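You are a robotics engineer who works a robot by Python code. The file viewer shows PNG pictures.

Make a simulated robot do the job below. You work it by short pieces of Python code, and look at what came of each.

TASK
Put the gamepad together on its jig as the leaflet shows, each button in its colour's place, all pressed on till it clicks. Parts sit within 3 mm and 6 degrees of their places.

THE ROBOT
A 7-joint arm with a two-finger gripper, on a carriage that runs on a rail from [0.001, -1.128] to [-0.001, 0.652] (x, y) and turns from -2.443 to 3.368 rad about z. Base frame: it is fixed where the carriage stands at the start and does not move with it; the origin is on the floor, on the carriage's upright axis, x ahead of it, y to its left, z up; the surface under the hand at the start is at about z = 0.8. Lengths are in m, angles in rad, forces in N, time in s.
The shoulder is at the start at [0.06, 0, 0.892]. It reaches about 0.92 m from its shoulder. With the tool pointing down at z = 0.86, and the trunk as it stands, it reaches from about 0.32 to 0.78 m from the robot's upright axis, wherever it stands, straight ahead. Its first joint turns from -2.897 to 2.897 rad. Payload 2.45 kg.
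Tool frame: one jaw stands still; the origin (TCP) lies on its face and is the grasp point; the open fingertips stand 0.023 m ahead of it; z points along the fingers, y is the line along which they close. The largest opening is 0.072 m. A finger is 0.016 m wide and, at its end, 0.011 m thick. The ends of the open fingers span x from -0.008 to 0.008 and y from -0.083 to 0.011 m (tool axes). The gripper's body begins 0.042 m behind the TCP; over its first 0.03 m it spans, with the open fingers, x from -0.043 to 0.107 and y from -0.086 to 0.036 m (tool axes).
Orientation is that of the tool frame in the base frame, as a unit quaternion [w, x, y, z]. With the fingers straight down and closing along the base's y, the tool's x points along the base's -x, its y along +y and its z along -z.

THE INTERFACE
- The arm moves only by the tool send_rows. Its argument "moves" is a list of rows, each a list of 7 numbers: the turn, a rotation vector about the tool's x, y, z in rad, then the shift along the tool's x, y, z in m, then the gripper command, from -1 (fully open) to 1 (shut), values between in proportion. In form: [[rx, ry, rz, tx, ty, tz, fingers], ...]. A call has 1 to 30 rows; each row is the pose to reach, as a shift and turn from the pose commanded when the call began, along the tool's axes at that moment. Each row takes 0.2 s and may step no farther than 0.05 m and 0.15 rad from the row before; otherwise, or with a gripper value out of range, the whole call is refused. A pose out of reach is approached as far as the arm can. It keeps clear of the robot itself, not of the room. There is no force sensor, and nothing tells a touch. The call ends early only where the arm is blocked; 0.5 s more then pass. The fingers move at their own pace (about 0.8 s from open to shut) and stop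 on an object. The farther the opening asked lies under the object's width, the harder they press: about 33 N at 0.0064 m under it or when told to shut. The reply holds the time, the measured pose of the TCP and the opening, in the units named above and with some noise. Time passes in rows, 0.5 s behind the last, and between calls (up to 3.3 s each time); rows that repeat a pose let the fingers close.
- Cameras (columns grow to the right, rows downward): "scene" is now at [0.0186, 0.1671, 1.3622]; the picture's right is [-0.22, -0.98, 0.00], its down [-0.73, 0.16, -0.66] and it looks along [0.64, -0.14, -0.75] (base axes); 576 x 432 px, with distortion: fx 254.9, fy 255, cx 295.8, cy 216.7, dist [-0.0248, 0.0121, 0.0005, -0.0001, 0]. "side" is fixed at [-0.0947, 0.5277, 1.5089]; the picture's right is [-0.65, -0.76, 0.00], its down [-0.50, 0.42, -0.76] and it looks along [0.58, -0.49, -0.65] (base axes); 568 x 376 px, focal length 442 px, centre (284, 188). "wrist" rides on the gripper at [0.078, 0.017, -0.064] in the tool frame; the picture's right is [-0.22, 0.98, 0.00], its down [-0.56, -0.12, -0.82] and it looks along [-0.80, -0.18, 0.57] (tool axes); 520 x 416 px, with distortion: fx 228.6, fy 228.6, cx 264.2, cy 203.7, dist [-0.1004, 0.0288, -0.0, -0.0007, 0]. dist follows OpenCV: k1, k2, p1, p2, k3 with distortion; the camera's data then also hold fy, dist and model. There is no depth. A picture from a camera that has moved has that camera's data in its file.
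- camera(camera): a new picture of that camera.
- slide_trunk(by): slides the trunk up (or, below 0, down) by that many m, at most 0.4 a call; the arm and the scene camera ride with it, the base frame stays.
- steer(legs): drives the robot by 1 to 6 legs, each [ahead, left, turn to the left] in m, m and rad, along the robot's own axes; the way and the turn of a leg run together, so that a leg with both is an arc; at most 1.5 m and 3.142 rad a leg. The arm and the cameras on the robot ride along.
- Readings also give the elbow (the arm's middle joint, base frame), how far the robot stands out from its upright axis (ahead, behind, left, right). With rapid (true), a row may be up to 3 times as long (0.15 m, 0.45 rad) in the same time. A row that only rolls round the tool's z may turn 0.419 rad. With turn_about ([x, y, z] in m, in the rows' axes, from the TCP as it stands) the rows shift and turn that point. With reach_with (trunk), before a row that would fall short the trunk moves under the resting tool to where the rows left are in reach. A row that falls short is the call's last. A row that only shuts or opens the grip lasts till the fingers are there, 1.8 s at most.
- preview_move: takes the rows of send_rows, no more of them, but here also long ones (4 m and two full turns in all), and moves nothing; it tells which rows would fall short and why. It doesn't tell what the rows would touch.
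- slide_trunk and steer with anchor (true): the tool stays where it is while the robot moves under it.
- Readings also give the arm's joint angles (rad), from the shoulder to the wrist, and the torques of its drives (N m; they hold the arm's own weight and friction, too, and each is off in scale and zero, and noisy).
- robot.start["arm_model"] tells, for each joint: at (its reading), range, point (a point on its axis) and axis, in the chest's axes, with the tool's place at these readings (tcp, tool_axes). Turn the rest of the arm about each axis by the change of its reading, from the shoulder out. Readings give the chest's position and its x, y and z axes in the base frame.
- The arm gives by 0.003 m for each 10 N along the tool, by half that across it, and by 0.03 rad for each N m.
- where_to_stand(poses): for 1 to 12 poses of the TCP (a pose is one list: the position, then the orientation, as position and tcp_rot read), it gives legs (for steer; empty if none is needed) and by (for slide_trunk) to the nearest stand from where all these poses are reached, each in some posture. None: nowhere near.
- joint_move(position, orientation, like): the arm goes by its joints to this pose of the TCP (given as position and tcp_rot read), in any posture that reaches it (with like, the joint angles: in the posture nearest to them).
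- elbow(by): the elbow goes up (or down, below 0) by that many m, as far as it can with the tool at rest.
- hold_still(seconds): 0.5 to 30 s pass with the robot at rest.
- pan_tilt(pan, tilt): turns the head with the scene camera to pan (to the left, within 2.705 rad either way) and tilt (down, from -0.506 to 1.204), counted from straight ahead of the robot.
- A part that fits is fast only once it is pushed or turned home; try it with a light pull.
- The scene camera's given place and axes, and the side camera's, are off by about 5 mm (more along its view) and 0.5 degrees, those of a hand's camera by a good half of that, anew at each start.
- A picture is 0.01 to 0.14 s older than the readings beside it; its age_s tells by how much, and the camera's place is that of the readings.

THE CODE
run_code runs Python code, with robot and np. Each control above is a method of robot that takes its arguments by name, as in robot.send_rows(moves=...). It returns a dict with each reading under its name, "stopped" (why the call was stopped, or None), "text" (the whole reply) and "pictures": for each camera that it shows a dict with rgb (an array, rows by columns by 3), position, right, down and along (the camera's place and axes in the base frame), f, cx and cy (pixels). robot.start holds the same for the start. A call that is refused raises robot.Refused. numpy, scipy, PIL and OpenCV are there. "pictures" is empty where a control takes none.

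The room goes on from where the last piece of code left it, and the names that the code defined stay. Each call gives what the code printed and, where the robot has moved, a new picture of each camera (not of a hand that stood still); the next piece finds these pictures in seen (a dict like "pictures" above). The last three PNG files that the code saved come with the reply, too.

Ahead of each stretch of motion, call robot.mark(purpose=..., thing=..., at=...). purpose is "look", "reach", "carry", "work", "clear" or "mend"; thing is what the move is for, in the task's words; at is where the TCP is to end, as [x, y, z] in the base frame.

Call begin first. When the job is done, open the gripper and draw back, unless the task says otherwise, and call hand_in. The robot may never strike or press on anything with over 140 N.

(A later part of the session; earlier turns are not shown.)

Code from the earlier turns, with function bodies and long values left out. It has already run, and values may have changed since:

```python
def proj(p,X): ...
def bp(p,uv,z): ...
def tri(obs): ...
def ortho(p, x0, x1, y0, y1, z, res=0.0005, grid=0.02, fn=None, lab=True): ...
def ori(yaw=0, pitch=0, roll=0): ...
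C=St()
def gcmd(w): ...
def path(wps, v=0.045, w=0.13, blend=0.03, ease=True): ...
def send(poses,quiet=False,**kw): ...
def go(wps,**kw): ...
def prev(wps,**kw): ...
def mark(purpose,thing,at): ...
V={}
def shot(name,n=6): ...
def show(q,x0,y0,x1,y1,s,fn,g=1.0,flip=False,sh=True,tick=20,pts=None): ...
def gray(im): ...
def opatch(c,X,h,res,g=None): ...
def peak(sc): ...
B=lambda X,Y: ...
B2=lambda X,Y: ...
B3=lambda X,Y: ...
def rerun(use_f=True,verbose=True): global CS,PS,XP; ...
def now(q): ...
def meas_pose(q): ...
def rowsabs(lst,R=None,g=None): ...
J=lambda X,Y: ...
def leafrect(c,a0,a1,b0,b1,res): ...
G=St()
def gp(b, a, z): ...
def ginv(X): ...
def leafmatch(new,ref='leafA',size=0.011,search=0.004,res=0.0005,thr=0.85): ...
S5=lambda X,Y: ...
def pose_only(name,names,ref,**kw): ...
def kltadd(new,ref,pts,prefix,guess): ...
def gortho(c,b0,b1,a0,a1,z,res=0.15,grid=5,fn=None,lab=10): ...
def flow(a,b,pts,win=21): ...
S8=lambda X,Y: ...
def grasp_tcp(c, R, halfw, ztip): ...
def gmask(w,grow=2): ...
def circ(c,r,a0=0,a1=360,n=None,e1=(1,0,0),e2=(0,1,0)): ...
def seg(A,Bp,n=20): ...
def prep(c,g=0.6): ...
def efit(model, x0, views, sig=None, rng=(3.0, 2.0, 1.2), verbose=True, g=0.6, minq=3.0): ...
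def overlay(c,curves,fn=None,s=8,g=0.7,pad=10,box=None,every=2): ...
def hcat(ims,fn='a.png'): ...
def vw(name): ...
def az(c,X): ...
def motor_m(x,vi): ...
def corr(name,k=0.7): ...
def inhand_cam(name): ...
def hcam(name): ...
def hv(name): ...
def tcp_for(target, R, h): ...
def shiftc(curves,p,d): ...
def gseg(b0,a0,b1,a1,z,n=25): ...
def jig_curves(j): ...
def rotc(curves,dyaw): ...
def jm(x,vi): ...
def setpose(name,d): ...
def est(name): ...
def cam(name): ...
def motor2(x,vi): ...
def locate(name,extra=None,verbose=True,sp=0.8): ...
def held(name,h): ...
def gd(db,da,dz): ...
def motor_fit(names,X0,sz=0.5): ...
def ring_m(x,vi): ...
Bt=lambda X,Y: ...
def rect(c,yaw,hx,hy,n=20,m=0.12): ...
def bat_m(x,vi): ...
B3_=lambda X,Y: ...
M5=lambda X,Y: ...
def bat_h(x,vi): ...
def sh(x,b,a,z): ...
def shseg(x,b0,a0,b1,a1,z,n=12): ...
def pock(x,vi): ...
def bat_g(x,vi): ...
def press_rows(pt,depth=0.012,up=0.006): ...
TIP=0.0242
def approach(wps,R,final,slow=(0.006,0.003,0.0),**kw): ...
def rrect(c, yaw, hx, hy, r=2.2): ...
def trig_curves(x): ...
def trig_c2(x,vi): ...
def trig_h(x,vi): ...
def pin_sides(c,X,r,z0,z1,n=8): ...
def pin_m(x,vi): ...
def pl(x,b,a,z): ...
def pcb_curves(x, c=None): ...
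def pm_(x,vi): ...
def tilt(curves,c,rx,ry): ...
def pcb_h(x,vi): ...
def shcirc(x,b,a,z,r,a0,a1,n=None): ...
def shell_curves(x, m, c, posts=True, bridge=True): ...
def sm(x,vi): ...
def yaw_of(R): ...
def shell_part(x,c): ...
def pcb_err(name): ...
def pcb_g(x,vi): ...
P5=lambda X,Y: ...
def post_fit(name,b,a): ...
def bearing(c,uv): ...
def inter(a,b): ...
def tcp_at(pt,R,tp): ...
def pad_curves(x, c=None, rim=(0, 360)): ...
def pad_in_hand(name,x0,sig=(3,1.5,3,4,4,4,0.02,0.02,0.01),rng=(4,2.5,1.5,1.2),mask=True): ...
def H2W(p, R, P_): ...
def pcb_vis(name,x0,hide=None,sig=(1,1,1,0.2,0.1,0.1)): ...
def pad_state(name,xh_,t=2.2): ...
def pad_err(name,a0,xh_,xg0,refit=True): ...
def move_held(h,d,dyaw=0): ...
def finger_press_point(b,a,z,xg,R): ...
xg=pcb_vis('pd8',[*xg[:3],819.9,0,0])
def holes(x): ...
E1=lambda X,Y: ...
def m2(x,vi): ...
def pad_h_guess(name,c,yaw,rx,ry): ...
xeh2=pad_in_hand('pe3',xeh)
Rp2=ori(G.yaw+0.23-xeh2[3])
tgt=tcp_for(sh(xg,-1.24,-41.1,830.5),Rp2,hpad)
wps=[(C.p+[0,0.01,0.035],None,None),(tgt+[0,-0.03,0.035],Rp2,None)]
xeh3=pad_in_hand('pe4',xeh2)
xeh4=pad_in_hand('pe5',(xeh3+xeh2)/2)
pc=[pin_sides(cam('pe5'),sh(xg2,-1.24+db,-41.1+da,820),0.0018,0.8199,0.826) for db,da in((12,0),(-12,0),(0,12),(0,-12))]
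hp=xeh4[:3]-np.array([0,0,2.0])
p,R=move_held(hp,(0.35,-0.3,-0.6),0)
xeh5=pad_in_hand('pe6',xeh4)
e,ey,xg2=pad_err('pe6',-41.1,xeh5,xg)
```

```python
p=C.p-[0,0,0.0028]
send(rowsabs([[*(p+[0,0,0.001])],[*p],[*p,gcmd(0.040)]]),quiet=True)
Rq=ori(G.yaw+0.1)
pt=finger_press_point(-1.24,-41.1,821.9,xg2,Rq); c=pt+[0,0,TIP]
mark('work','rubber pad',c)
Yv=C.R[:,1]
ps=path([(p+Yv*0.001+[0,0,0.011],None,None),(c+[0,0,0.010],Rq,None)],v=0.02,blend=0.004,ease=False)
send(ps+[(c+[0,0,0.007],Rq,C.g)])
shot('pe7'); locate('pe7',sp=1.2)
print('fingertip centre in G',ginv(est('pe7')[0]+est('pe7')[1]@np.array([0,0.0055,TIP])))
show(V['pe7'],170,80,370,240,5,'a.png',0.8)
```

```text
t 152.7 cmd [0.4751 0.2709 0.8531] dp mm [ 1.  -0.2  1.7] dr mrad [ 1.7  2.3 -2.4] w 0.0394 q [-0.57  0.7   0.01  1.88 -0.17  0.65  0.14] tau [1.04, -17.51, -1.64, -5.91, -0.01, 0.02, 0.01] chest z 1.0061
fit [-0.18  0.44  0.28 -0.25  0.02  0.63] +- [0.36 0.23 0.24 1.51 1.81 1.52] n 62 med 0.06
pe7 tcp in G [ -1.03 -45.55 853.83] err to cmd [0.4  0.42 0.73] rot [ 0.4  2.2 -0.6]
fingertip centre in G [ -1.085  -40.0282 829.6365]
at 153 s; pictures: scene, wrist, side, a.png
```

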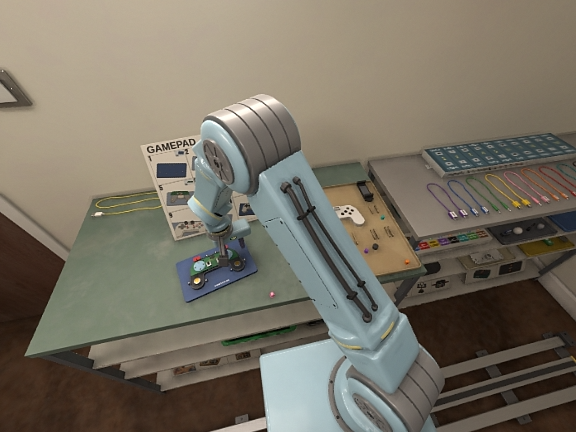

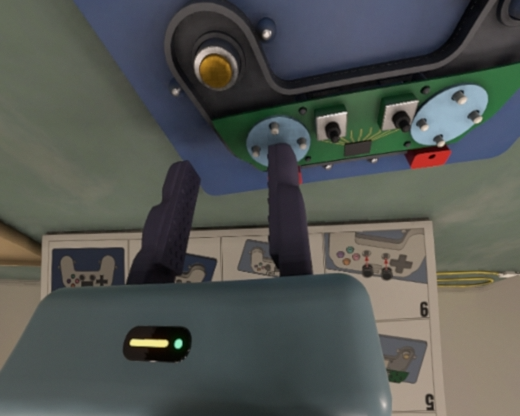

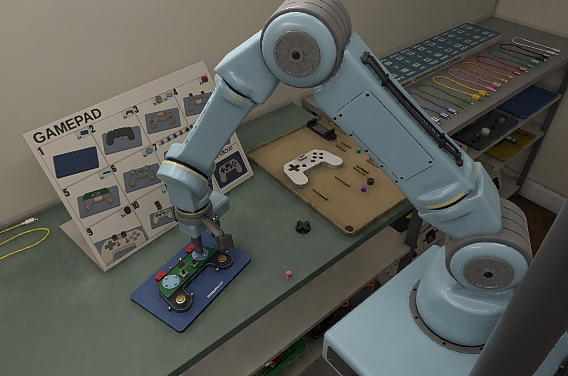

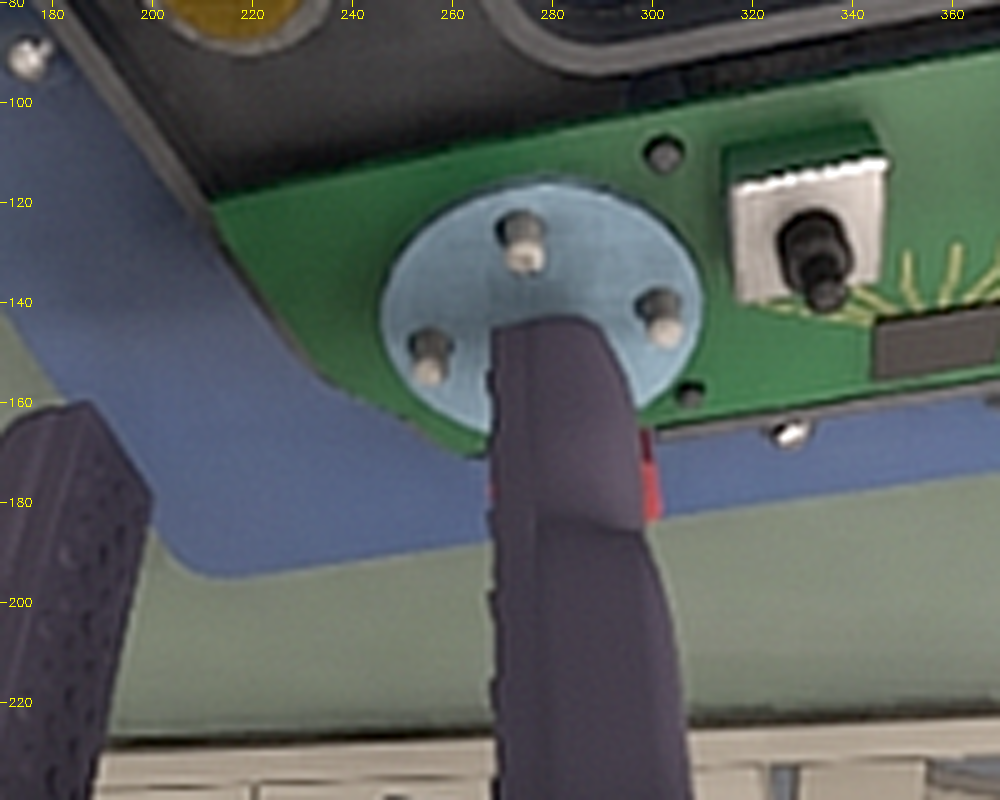

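```python
rows=press_rows(pt,depth=0.011,up=0.009)
send(rowsabs(rows[:5]))
send(rowsabs(rows[5:]))
shot('pe8'); locate('pe8',sp=1.2)
c0=sh(xg2,-1.24,-41.1,821.9)*1e3
xw=efit(lambda x,vi:pad_curves(x)[:1],[*c0,G.yaw,0,0,16.5,2.15,2],[vw('pe8')],sig=(1,1,1,1,2,2,.02,.02,.01)); print(ginv(xw[:3]*1e-3))
xg3=pcb_vis('pe8',xg2)
show(V['pe8'],170,80,370,240,5,'a.png',0.8)
```

```text
t 153.7 cmd [0.4751 0.2709 0.8351] dp mm [ 0.4 -0.8 10. ] dr mrad [ 2.   0.3 -4.3] w 0.0394 q [-0.57  0.72  0.01  1.88 -0.16  0.62  0.15] tau [0.12, -8.73, 0.08, -2.19, 0.07, -0.71, -0.04] chest z 1.0064
t 154.6 cmd [0.4751 0.2709 0.8551] dp mm [ 1.2  0.4 -0.3] dr mrad [-0.3  2.  -0.4] w 0.0394 q [-0.57  0.7   0.    1.88 -0.17  0.65  0.14] tau [0.49, -17.61, -1.11, -5.54, -0.03, 0.02, -0.06] chest z 1.0056
fit [ 0.4   1.13  0.06  0.73 -0.02 -0.41] +- [0.33 0.22 0.22 1.52 1.83 1.53] n 62 med 0.06
pe8 tcp in G [ -0.28 -44.96 855.3 ] err to cmd [1.15 1.01 0.2 ] rot [ 0.8  1.7 -2.1]
fit [474.33 275.91 822.25  15.55   0.4   -0.17  16.5    2.15   2.  ] +- [0.3  0.07 0.37 1.   0.57 0.64 0.02 0.02 0.01] n 57 med 0.07
[ -0.8703 -40.9004 822.2467]
fit [  0.13   0.4    0.2  819.78   0.02  -0.04] +- [0.09 0.07 0.08 0.11 0.09 0.09] n 160 med 0.17
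at 155 s; pictures: scene, wrist, side, a.png
```

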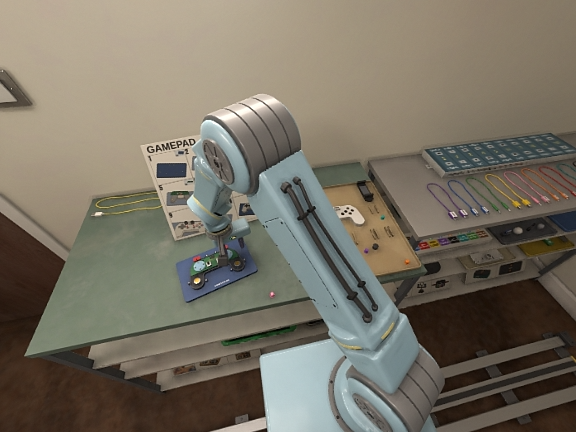

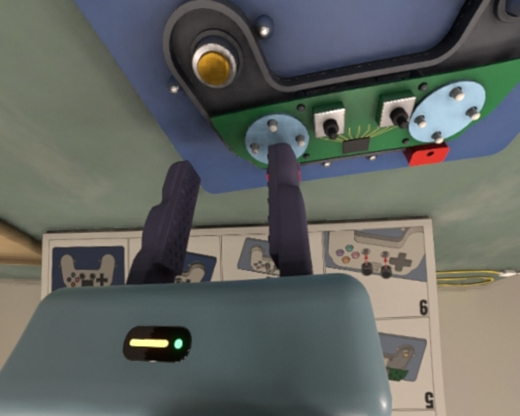

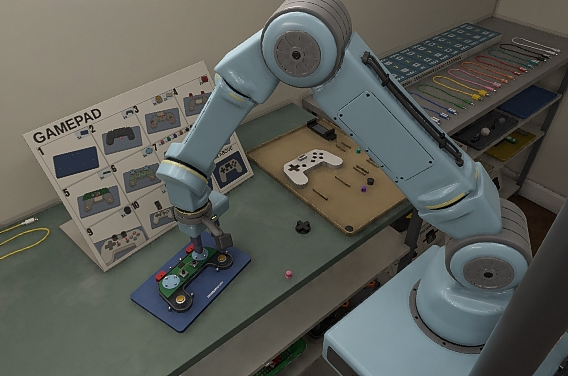

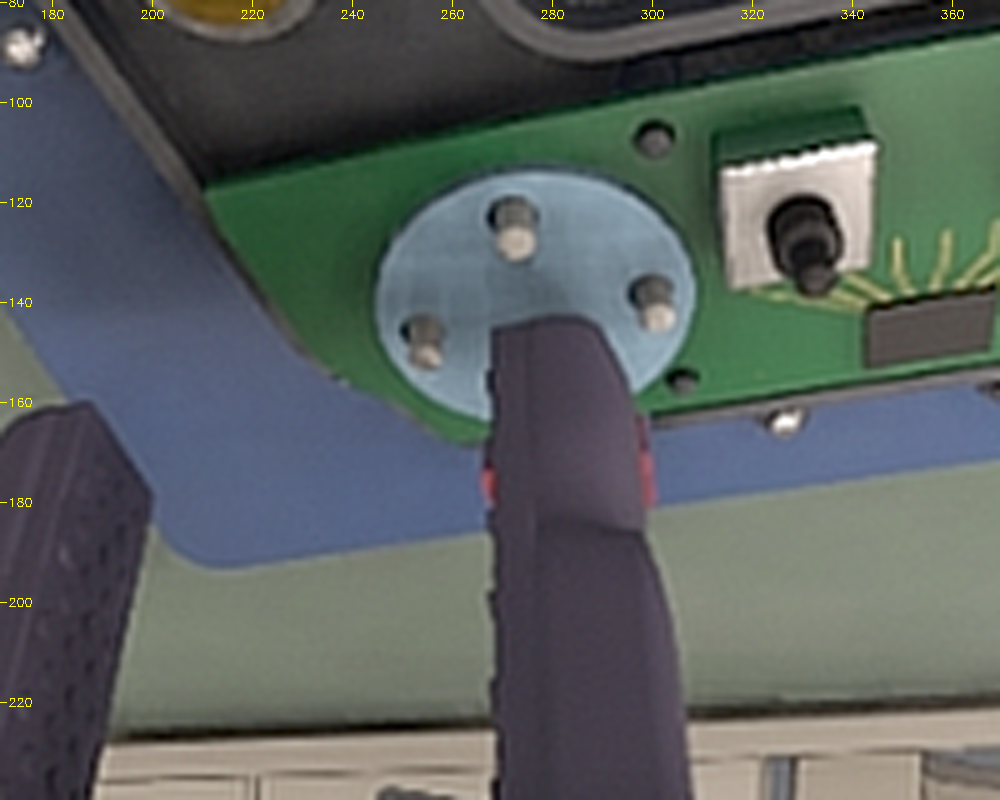

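```python
xg=xg3.copy()
ims=[show(V['pe4'],375,175,520,270,6,None,0.8,flip=True),]
hcat(ims,'a.png')
ims=[show(V['pe3'],115,155,155,200,10,None,0.8,flip=True),show(V['pe3'],415,105,465,155,9,None,0.8,flip=True),show(V['pe3'],290,175,340,220,10,None,0.8,flip=True)]
hcat(ims,'b.png')
# which stored views show each button, and how large
P0={'pink':(0.328,0.162,0.804),'purple':(0.415,-0.145,0.808),'orange':(0.352,-0.255,0.808),'teal':(0.53,-0.255,0.808),'dpad':(0.408,0.052,0.806),'stickA':(0.423,-0.178,0.81),'stickB':(0.342,-0.02,0.81)}
for k,X in P0.items():
    L=[]
    for n in V:
        if n in('scene','side') or 'cp' not in V[n]: continue
        try: c=cam(n)
        except Exception as e: continue
        X=np.array(X); d=X-c['position']
        if d@c['along']<0.02 or (d@c['along'])/np.linalg.norm(d)<0.55: continue
        uv=proj(c,X)
        if 5<uv[0]<515 and 5<uv[1]<410 and not gmask(V[n]['w'])[int(uv[1]),int(uv[0])]: L.append((round(np.linalg.norm(d),3),n,uv.round().astype(int).tolist()))
    print(k,sorted(L)[:12])
```

```text
pink [(np.float64(0.202), 'mA2', [505, 189]), (np.float64(0.204), 'mA3', [502, 186]), (np.float64(0.208), 'mA1', [490, 174]), (np.float64(0.358), 'pc2', [392, 276]), (np.float64(0.36), 'pc1', [387, 265]), (np.float64(0.534), 'pe3', [351, 235]), (np.float64(0.536), 'pe2', [351, 238]), (np.float64(0.541), 'pe1', [348, 227])]
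purple [(np.float64(0.09), 'pc2', [337, 12]), (np.float64(0.096), 'mB2', [174, 52]), (np.float64(0.108), 'mB1', [176, 40]), (np.float64(0.165), 'tB2', [260, 220]), (np.float64(0.173), 'tB1', [257, 206]), (np.float64(0.225), 'pe2', [310, 211]), (np.float64(0.225), 'pe3', [309, 202]), (np.float64(0.403), 'start', [259, 61])]
orange [(np.float64(0.138), 'pe2', [432, 141]), (np.float64(0.14), 'pe3', [430, 123]), (np.float64(0.144), 'pe1', [415, 123]), (np.float64(0.168), 'tB2', [54, 168]), (np.float64(0.177), 'tB1', [64, 153]), (np.float64(0.411), 'start', [174, 36])]
teal [(np.float64(0.165), 'pe2', [119, 189]), (np.float64(0.167), 'pe3', [118, 176]), (np.float64(0.174), 'pe1', [120, 174]), (np.float64(0.296), 'tB2', [175, 272]), (np.float64(0.48), 'start', [219, 133]), (np.float64(0.604), 'pe6', [11, 282]), (np.float64(0.605), 'pe4', [13, 279]), (np.float64(0.605), 'pe5', [13, 280])]
dpad [(np.float64(0.239), 'pc2', [336, 253]), (np.float64(0.242), 'pc1', [331, 239]), (np.float64(0.252), 'mB1', [231, 249]), (np.float64(0.376), 'trayA', [495, 251]), (np.float64(0.418), 'pe3', [315, 232]), (np.float64(0.419), 'pe2', [315, 236]), (np.float64(0.425), 'pe1', [312, 225]), (np.float64(0.43), 'start', [393, 27])]
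stickA [(np.float64(0.409), 'start', [240, 72])]
stickB [(np.float64(0.161), 'tB1', [492, 118]), (np.float64(0.183), 'mB2', [310, 233]), (np.float64(0.193), 'pc2', [437, 209]), (np.float64(0.197), 'pc1', [426, 191]), (np.float64(0.354), 'pe3', [361, 222]), (np.float64(0.356), 'pe2', [362, 227]), (np.float64(0.361), 'pe1', [356, 214])]
at 155 s; pictures: a.png, b.png
```

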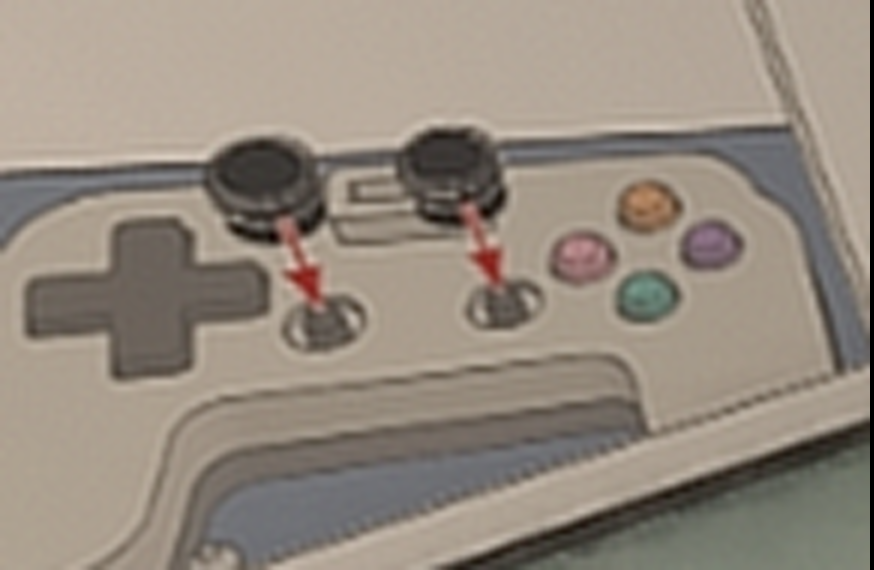

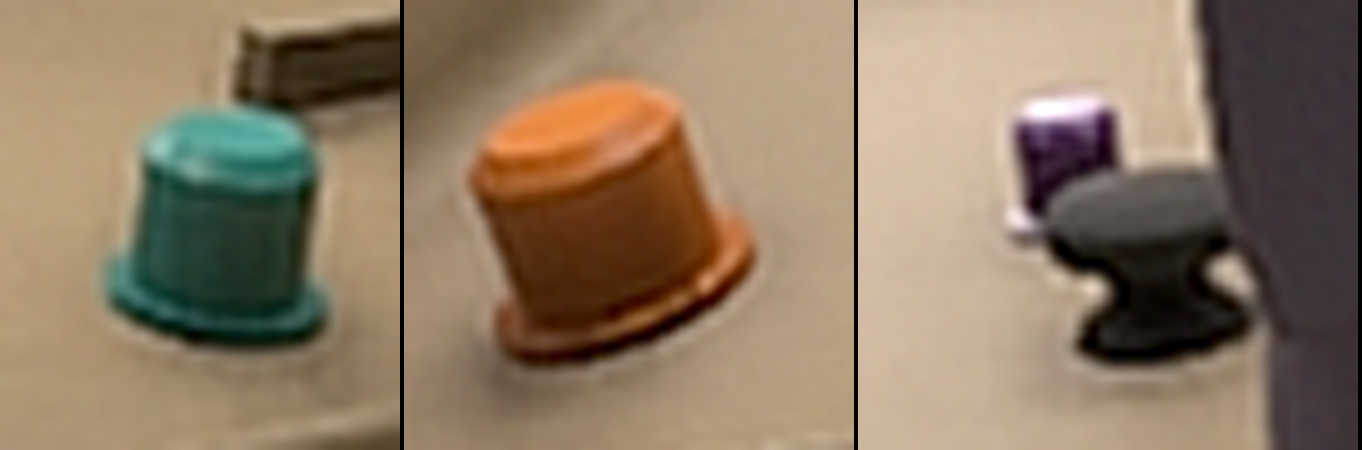

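```python
def sil(c,X,r,z0,z1,n=10,r1=None):
    # true silhouette lines of an upright cylinder (or cone) seen from camera c
    d=c['position'][:2]-X[:2]; D=np.linalg.norm(d); a=np.arctan2(d[1],d[0]); out=[]; r1=r if r1 is None else r1
    for s in(1,-1):
        t_=a+s*np.arccos(min(r/D,1)); u=np.array([np.cos(t_),np.sin(t_),0])
        out.append(seg(np.r_[X[:2],z0]+r*u,np.r_[X[:2],z1]+r1*u,n))
    return out
def btn_curves(x,B,c):
    # x: centre of the underside (mm); B: rf,tf,rb,hb,rt,H
    X=np.array(x[:3])*1e-3; rf,tf,rb,hb,rt,H=np.array(B)*1e-3; an=az(c,X); Z=lambda h:X+[0,0,h]
    return sil(c,X,rb,X[2]+tf+0.0025,X[2]+hb-0.0005,10)+[circ(Z(0),rf,an-65,an+65,18),circ(Z(H),rt,an+110,an+250,14),circ(Z(hb),rb,an-60,an+60,14),circ(Z(tf),rb,an-55,an+55,12)]
def blob(name,X,col=None,r=22):
    c=cam(name); uv=proj(c,np.array(X)); return show(c,max(int(uv[0])-r,0),max(int(uv[1])-r,0),min(int(uv[0])+r,520),int(uv[1])+r,7,None,0.8,tick=10)
hcat([blob('pe3',P0['orange'],r=30),blob('tB2',P0['orange']),blob('tB1',P0['orange'])],'a.png')
hcat([blob('pc2',P0['purple'],r=30),blob('mB1',P0['purple']),blob('tB2',P0['purple']),blob('pc1',P0['purple'])],'b.png')
hcat([blob('mA1',P0['pink']),blob('mA2',P0['pink']),blob('pc2',P0['pink']),blob('pe3',P0['pink'])],'c.png')
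```

```text
at 155 s; pictures: a.png, b.png, c.png
```

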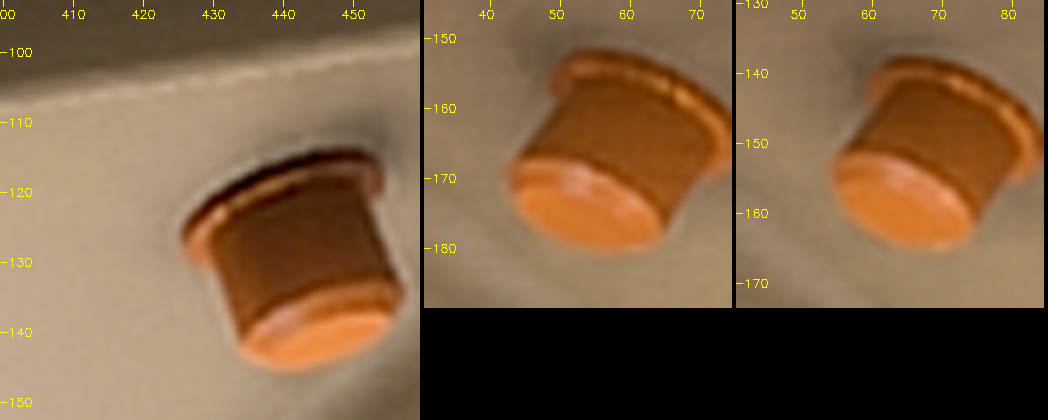

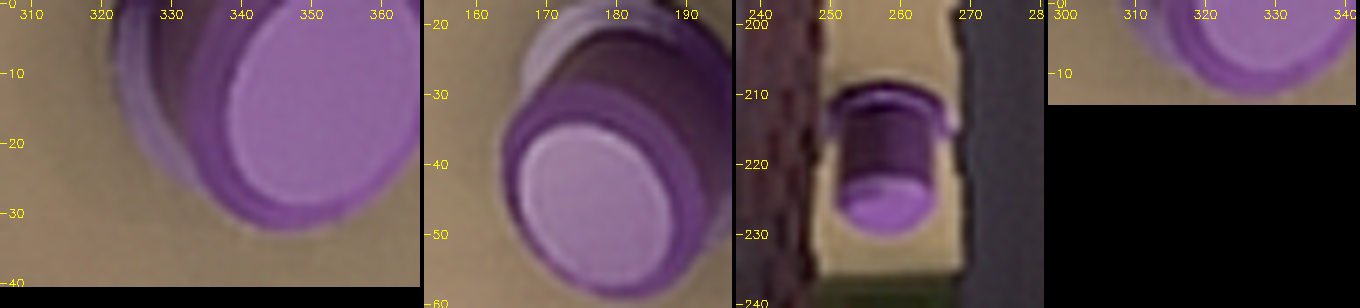

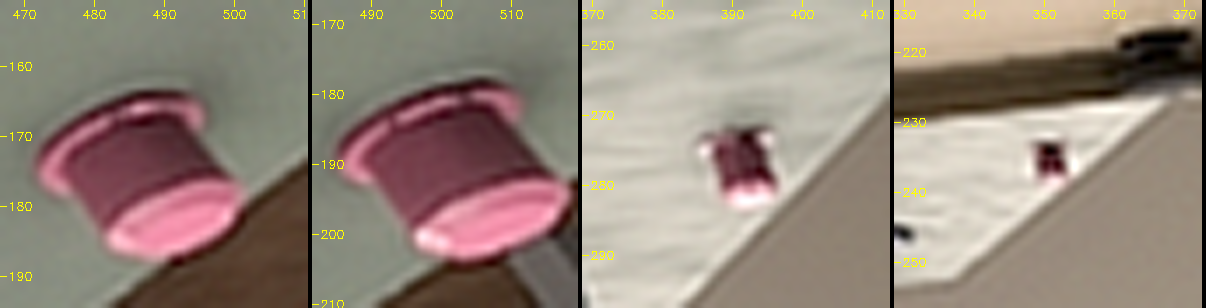

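```python
T={'orange':[('pe3',(444,141)),('tB2',(53.5,176)),('tB1',(64,160.5))],
   'purple':[('pc2',(352,12)),('mB1',(177,46)),('tB2',(258,227.5)),('pe3',(320.5,209))],
   'pink':[('mA1',(492,182.5)),('mA2',(508,198.5)),('pc2',(392.5,282)),('pe3',(351,238))]}
BT={}
for k,o in T.items():
    X,r=tri([(cam(n),np.array(uv,float)) for n,uv in o]); print(k,np.round(X*1e3,1),r); BT[k]=X*1e3
B0=[6.3,1.2,5.0,10.0,3.9,11.2]
vs=['pc2','mB1','mB2','tB2','tB1']
x=efit(lambda x,vi:btn_curves(x[:3],x[3:9],cam(vs[vi])),[*BT['purple'][:2],BT['purple'][2]-11.2,*B0],[vw(n) for n in vs],sig=[3,3,3,1,1,1,1,1,1],rng=(3,2,1.5,1.2))
hcat([overlay(cam(n),btn_curves(x[:3],x[3:9],cam(n)),None,s=7,every=1) for n in vs[:4]],'a.png')
vs2=['pe3','pe2','tB2','tB1']
x2=efit(lambda x,vi:btn_curves(x[:3],x[3:9],cam(vs2[vi])),[*BT['orange'][:2],BT['orange'][2]-11.2,*B0],[vw(n) for n in vs2],sig=[3,3,3,1,1,1,1,1,1],rng=(3,2,1.5,1.2))
hcat([overlay(cam(n),btn_curves(x2[:3],x2[3:9],cam(n)),None,s=7,every=1) for n in vs2[:4]],'b.png')
```

```text
orange [ 348.7 -249.1  816.7] [array([-7.48,  2.68]), array([-3.36, -1.3 ]), array([-3.48, -2.01])]
purple [ 409.9 -146.2  816.6] [array([10.47, -0.49]), array([ 6.28, -0.6 ]), array([-0.84, -0.48]), array([-5.18,  0.93])]
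pink [329.2 163.2 810.7] [array([0.31, 0.05]), array([-0.32,  0.07]), array([-0.42, -0.51]), array([0.21, 0.27])]
fit [ 410.98 -145.85  804.79    6.45   -1.2     4.93    9.97    4.22   11.25] +- [0.06 0.05 0.19 0.1  0.22 0.05 0.22 0.14 0.24] n 204 med 0.27
fit [ 349.94 -249.07  804.7     6.31    1.59    5.03   10.13    3.66   11.64] +- [0.06 0.07 0.21 0.26 0.24 0.05 0.22 0.33 0.31] n 218 med 0.17
at 155 s; pictures: a.png, b.png
```

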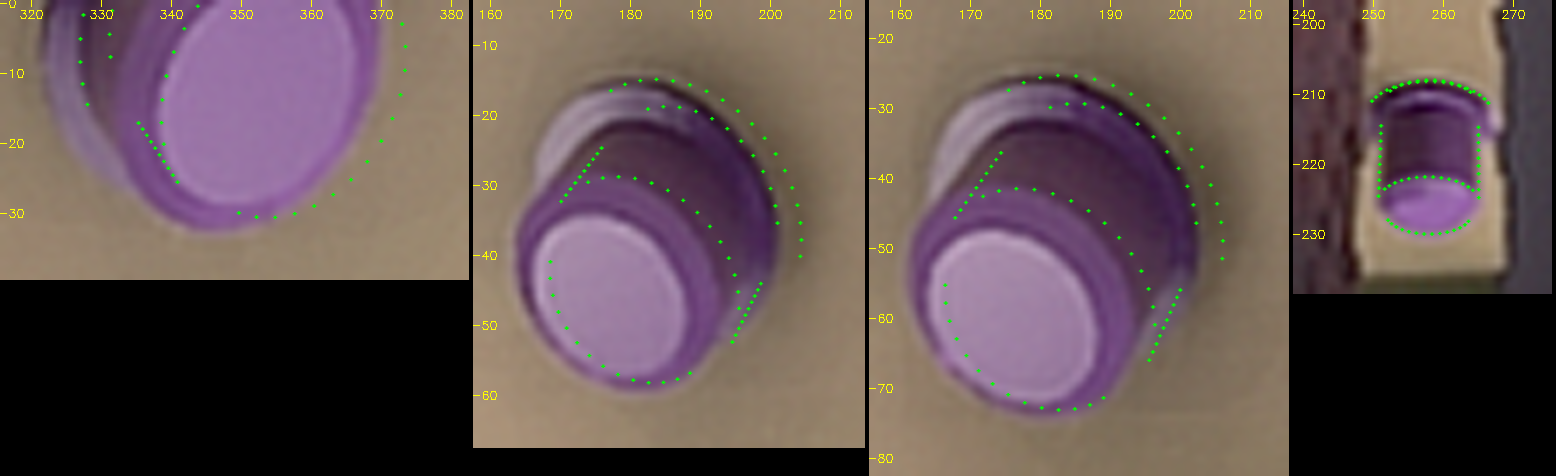

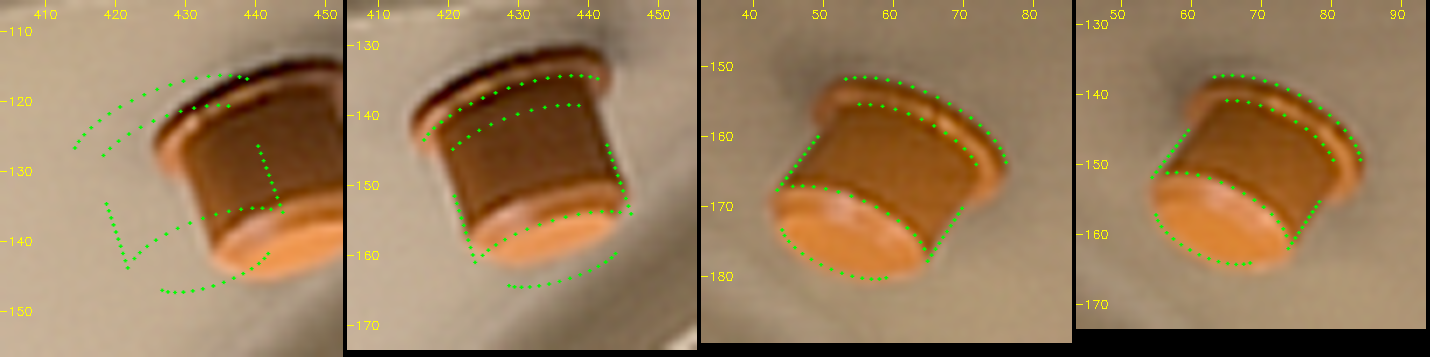

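```python
def fixshot(camname,n=8):
    ims=[robot.camera(camera=camname)['pictures'][camname] for i in range(n)]
    q=dict(ims[-1]); q['rgb']=np.clip(np.mean([i['rgb'].astype(np.float32) for i in ims],0)+.5,0,255).astype(np.uint8); return q
V['side2']=fixshot('side')
cs0=cam('side'); cs1=dict(cs0); cs1['rgb']=V['side2']['rgb']
hcat([ortho(cs0,0.29,0.75,-0.33,0.09,0.81,res=0.0007,grid=0.05),ortho(cs1,0.29,0.75,-0.33,0.09,0.81,res=0.0007,grid=0.05)],'a.png')
pts=[proj(cs0,np.array(X)) for X in [(0.349,-0.249,0.812),(0.41,-0.146,0.812),(0.53,-0.255,0.812),(0.575,-0.062,0.816),(0.575,-0.145,0.816),(0.342,-0.02,0.815),(0.408,0.052,0.81),(0.329,0.163,0.806),(0.66,-0.24,0.815)]]
fl=flow('side','side2',pts,win=13)
for p_,f_ in zip(pts,fl): print(np.round(bp(cs0,p_,0.812),3),np.round((bp(cs0,p_+f_,0.812)-bp(cs0,p_,0.812))*1e3,1))
```

```text
[ 0.349 -0.249  0.812] [-313.9   51.3    0. ]
[ 0.41  -0.146  0.812] [-6.2  1.7  0. ]
[ 0.53  -0.255  0.812] [ 190.8 -298.8    0. ]
[ 0.579 -0.065  0.812] [27.2 26.7 -0. ]
[ 0.579 -0.149  0.812] [-6.6 -0.2  0. ]
[ 0.344 -0.022  0.812] [-5.5  3.2  0. ]
[0.407 0.053 0.812] [ 0.2 -0.3  0. ]
[0.325 0.166 0.812] [ -7.5 223.2   0. ]
[ 0.663 -0.243  0.812] [-8.3 -1.   0. ]
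at 155 s; pictures: a.png
```

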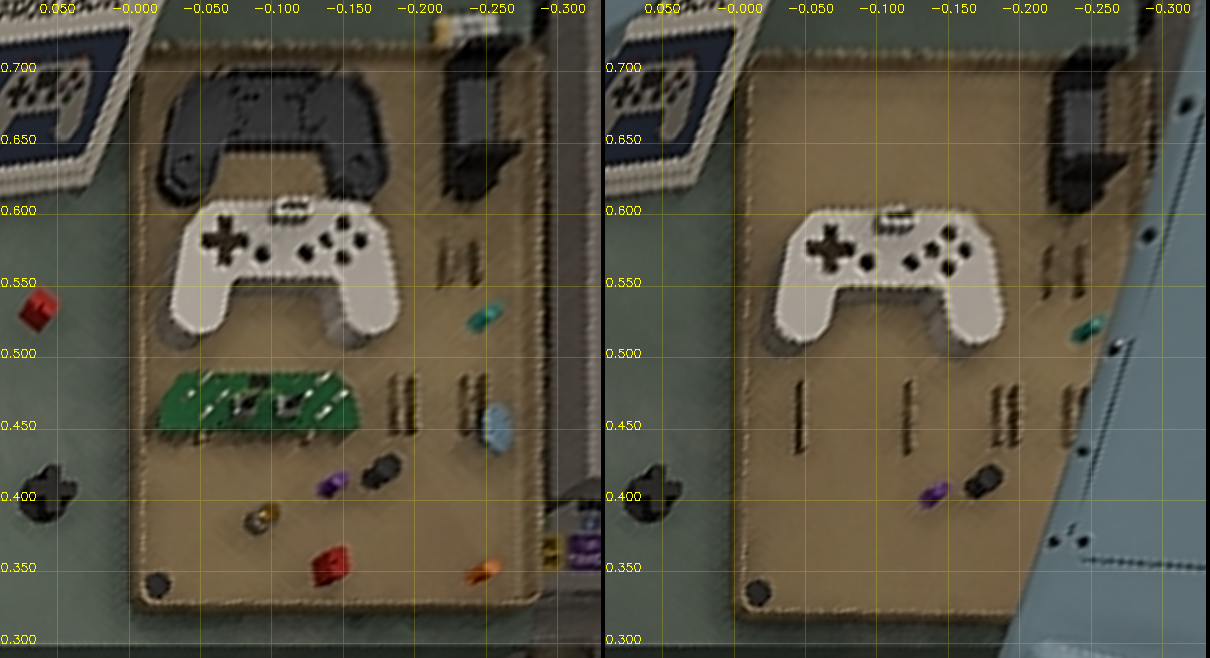

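```python
ps=np.array([robot.camera(camera='wrist')['pictures']['wrist']['position'] for i in range(5)]); print(np.round(ps*1e3,2))
BB=np.array([6.4,1.4,5.0,10.0,3.9,11.4])
vs=['mA1','mA2','mA3','pc2','pc1']
xp=efit(lambda x,vi:btn_curves(x[:3],x[3:9],cam(vs[vi])),[329.2,163.2,799.4,*BB],[vw(n) for n in vs],sig=[3,3,1,.3,.3,.3,.3,.3,.3],rng=(2,1.5,1.2))
def btn_tcp(x,R,X=0,Y=-7.5,depth=6.0,H=11.4):
    # TCP so that the button (underside centre x, mm) stands at X,Y in the hand with the tips 'depth' under its top
    return tcp_for((np.array(x[:3])+[0,0,H])*1e-3,R,[X,Y,-TIP*1e3+depth])
for yw in (15,45,75,105):
    R=ori(yw); t=btn_tcp(xp,R); print(yw,t); prev([(C.p+[0,0,0.02],None,None),(t+[0,0,0.04],R,gcmd(0.018)),(t,R,None)])
print(C.last['text'])
```

```text
[[395.6 267.  920.2]
 [395.6 267.  920.2]
 [395.6 267.  920.2]
 [395.6 267.  920.2]
 [395.6 267.  920.2]]
fit [328.87 163.32 799.4    6.78   1.58   5.03  10.11   4.19  11.87] +- [0.18 0.13 0.15 0.2  0.15 0.05 0.14 0.24 0.17] n 341 med 0.24
15 [0.3269 0.1706 0.829 ]
7 every row is in reach
45 [0.3236 0.1686 0.829 ]
7 every row is in reach
75 [0.3216 0.1653 0.829 ]
11 every row is in reach
105 [0.3216 0.1614 0.829 ]
15 every row is in reach
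t: 154.6
position: [0.4763, 0.2713, 0.8548]
tcp_rot: [-0.001, -0.136, 0.991, 0.0]
grip_width: 0.0394
joint angles: [-0.574, 0.703, 0.005, 1.876, -0.173, 0.654, 0.143]
joint torques: [0.49, -17.61, -1.11, -5.54, -0.03, 0.02, -0.06]
elbow: [0.3068, 0.1572, 1.2921]
joints allow a turn about the tool's z of: [4.887, -3.84]
trunk travel left (down, up): [-0.49, 0.1]
robot x, y, heading: [0.006, 0.0007, -0.002]
stands out: [0.537, 0.228, 0.862, 1.338]
chest position: [-0.0009, 0.0005, 1.0056]
chest axes: [[1.0, 0.0, -0.0001], [0.0, 1.0, 0.0], [0.0001, 0.0, 1.0]]
head pan, tilt: [-0.218, 0.852]
at 155 s; pictures: scene, wrist, side
```

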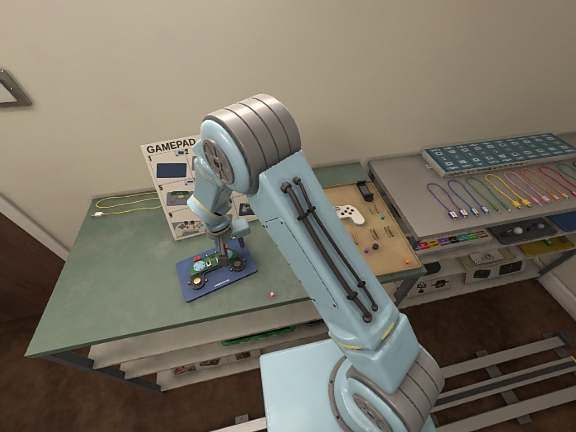

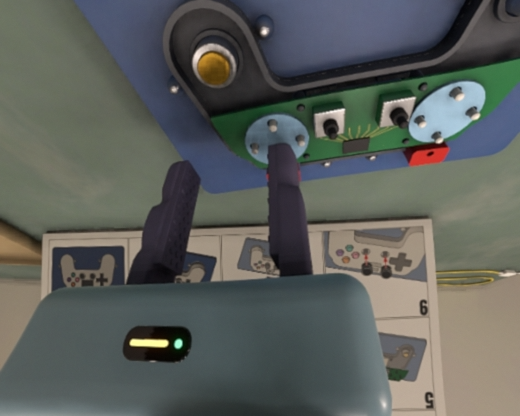

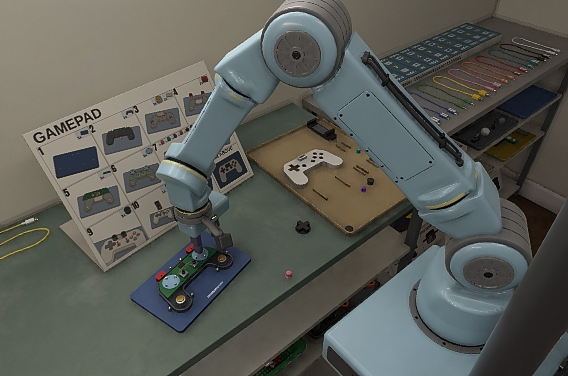

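```python
BB=np.array([6.5,1.4,5.0,10.1,4.0,11.6])
R=ori(60); t=btn_tcp(xp,R,X=1.5,Y=-7.5,H=11.6)
mark('reach','pink button',t)
go([(C.p+[-0.005,-0.005,0.018],None,None),(t+[0.01,0.01,0.04],R,gcmd(0.019)),(t+[0,0,0.010],R,None)])
shot('bp1')
def btn_fit(name,x0,B=None,sig=(3,3,0.01),rng=(5,3,1.5,1.2),fitB=None):
    c=cam(name); B=BB if B is None else B
    if fitB is None: return efit(lambda x,vi:btn_curves(x,B,c),x0[:3],[vw(name)],sig=sig,rng=rng)
    return efit(lambda x,vi:btn_curves(x[:3],x[3:],c),[*x0[:3],*B],[vw(name)],sig=[*sig,*[fitB]*6],rng=rng)
x1=btn_fit('bp1',xp)
x1b=btn_fit('bp1',x1,fitB=0.5,rng=(1.5,1.2))
def W2H(name,X): p,R=est(name); return ((np.asarray(X)-p)@R)*[-1,1,-1]*1e3
print('in hand',W2H('bp1',x1b[:3]*1e-3))
overlay(cam('bp1'),btn_curves(x1b[:3],x1b[3:],cam('bp1')),'a.png',s=14,pad=15,every=1)
```

```text
t 156.9 cmd [0.3216 0.1658 0.8392] dp mm [ 0.9  1.9 -0.9] dr mrad [-1.   1.7  1.8] w 0.0190 q [-0.5   0.53  0.08  2.5  -0.36  0.14 -0.19] tau [0.37, -12.99, -0.7, -2.36, -0.01, 0.09, -0.09] chest z 1.0058
fit [329.08 161.96 799.4 ] +- [0.08 0.08 0.01] n 64 med 0.15
fit [329.1  162.   799.4    6.77   1.44   5.04  10.06   4.    11.75] +- [0.19 0.18 0.01 0.22 0.31 0.09 0.29 0.29 0.37] n 72 med 0.06
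in hand [ -0.2506  -8.8184 -39.24  ]
at 157 s; pictures: scene, wrist, side, a.png
```

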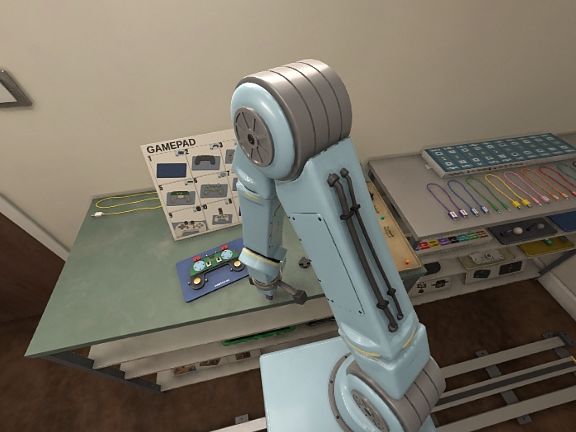

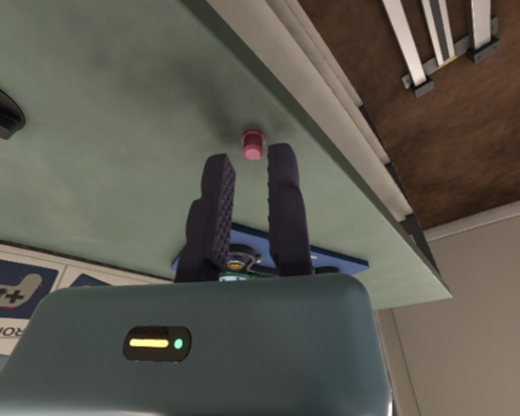

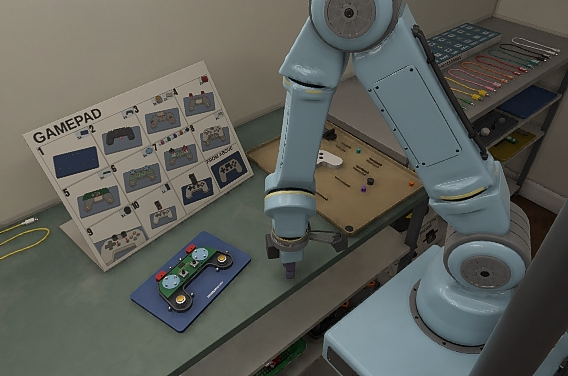

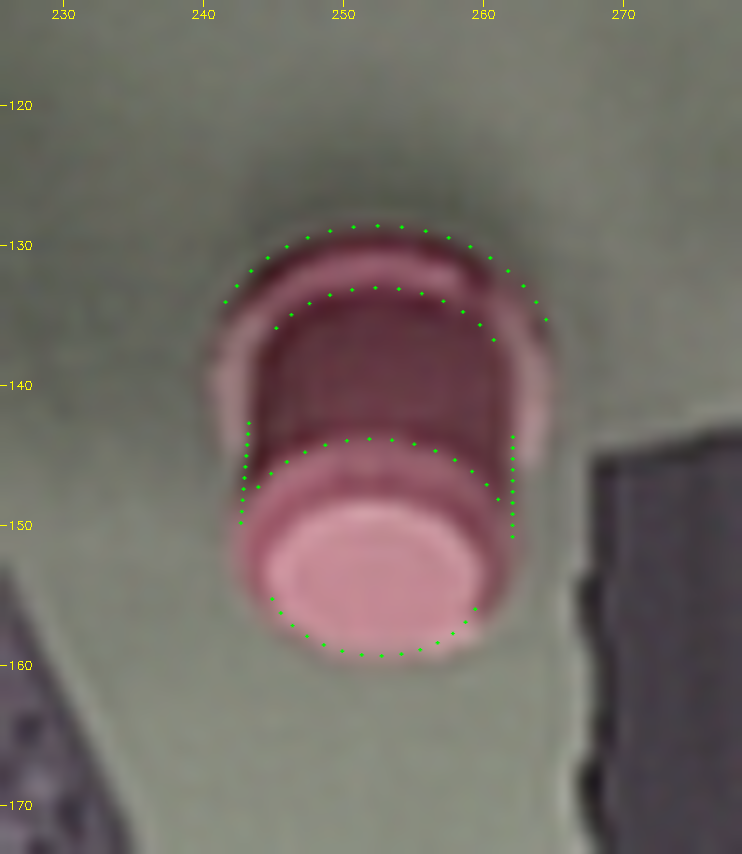

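```python
BB=np.array([6.7,1.44,5.02,10.08,4.0,11.75])
now(V['bp1'])
t=btn_tcp(x1b,R,X=1.5,Y=-6.3,H=11.75,depth=6.0)+corr('bp1',0.0)
send(rowsabs([t+[0,0,0.005],t+[0,0,0.001],t]))
shot('bp2'); now(V['bp2'])
x2=btn_fit('bp2',x1b); print('in hand',W2H('bp2',x2[:3]*1e-3))
x2b=btn_fit('bp2',x2,sig=(3,3,3),rng=(1.5,1.2)); print('in hand, size based',W2H('bp2',x2b[:3]*1e-3))
overlay(cam('bp2'),btn_curves(x2,BB,cam('bp2')),'a.png',s=14,pad=15,every=1)
```

```text
picture reading dp [-0.3  1.5 -1.1] dr [-0.7  3.3 -0.4]
t 157.9 cmd [0.3229 0.1639 0.8293] dp mm [ 1.1  1.4 -0. ] dr mrad [-1.   1.7  1.8] w 0.0190 q [-0.51  0.56  0.06  2.5  -0.36  0.1  -0.18] tau [0.15, -12.75, -1.47, -1.98, 0.03, -0.04, -0.03] chest z 1.0058
picture reading dp [-0.4  2.4 -0. ] dr [-0.4  1.4  0.9]
fit [329.31 162.71 799.4 ] +- [0.09 0.07 0.01] n 55 med 0.10
in hand [  1.256   -6.6728 -29.933 ]
fit [329.07 162.5  799.74] +- [0.5  0.44 0.7 ] n 55 med 0.11
in hand, size based [  0.9481  -6.5671 -29.5856]
at 158 s; pictures: scene, wrist, side, a.png
```

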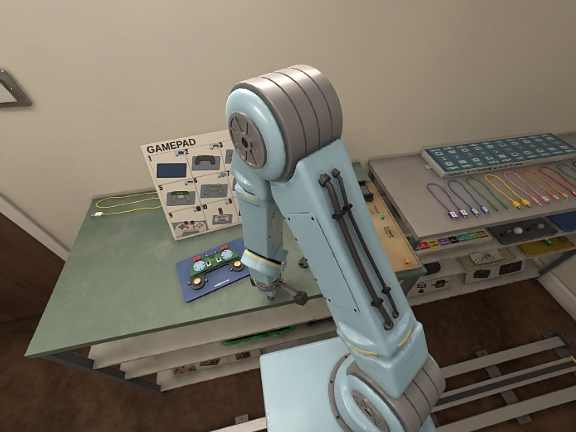

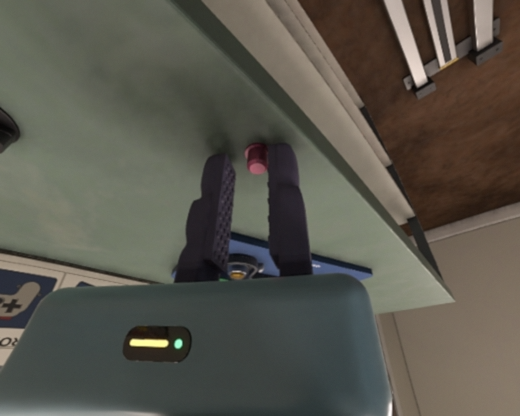

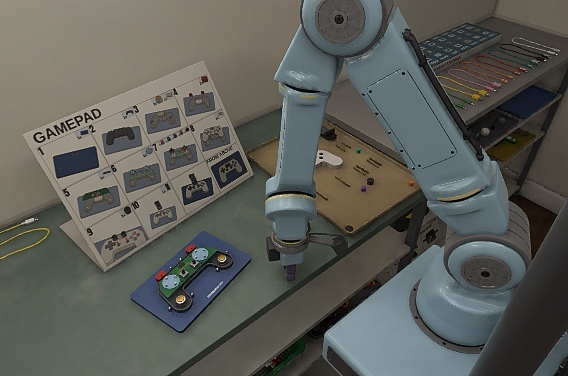

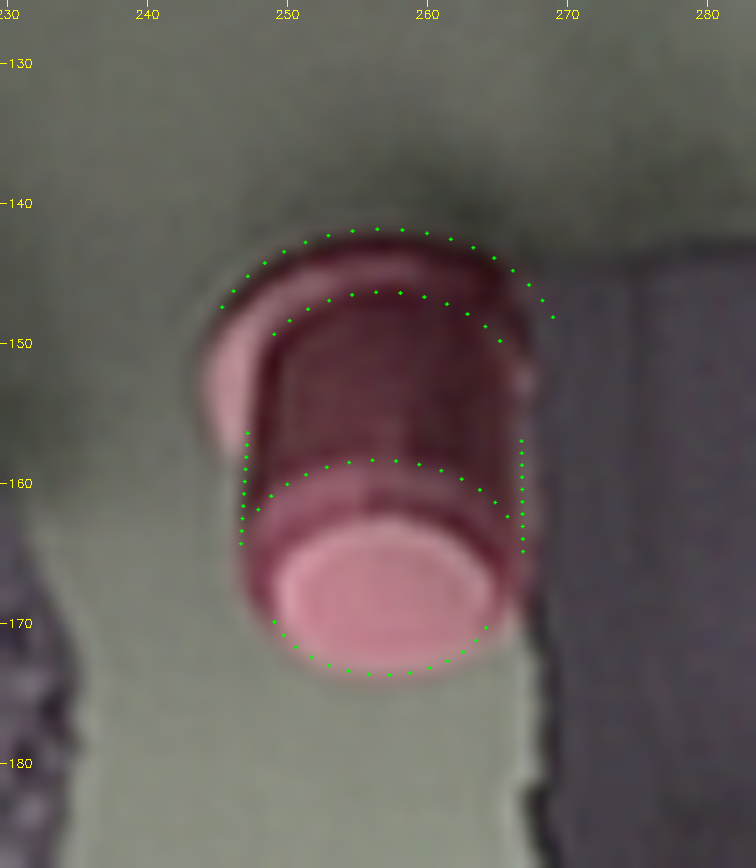

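```python
p0=C.p.copy()
send(rowsabs([[*p0,gcmd(0.012)],[*p0,1.0]]))
shot('bp3'); now(V['bp3'])
def btn_hand(name,h0,sig=(3,3,0.01),tl=None,rng=(4,2.5,1.5,1.2)):
    c=hcam(name)
    if tl is None: return efit(lambda x,vi:btn_curves(x,BB,c),h0[:3],[hv(name)],sig=sig,rng=rng)
    return efit(lambda x,vi:tilt(btn_curves(x[:3],BB,c),x[:3],x[3],x[4]),[*h0[:3],0,0],[hv(name)],sig=[*sig,tl,tl],rng=rng)
hb1=btn_hand('bp3',[1.2,-5.3,-29.8]); hb1t=btn_hand('bp3',hb1,tl=4,rng=(1.5,1.2))
overlay(hcam('bp3'),btn_curves(hb1,BB,hcam('bp3')),'a.png',s=14,pad=15,every=1)
```

```text
t 158.9 cmd [0.3229 0.1639 0.8293] dp mm [ 1.1  1.3 -0. ] dr mrad [-1.   1.7  1.8] w 0.0085 q [-0.51  0.56  0.06  2.5  -0.36  0.1  -0.18] tau [0.57, -13.07, -0.85, -1.73, -0.01, 0.01, -0.05] chest z 1.0058
picture reading dp [-0.4  2.3  0. ] dr [-0.3  1.3  0.7]
fit [  1.08  -4.72 -29.8 ] +- [0.1  0.22 0.01] n 30 med 0.16
fit [  1.12  -4.71 -29.8    0.12  -0.26] +- [0.22 0.37 0.01 2.45 1.25] n 30 med 0.14
at 159 s; pictures: scene, wrist, side, a.png
```

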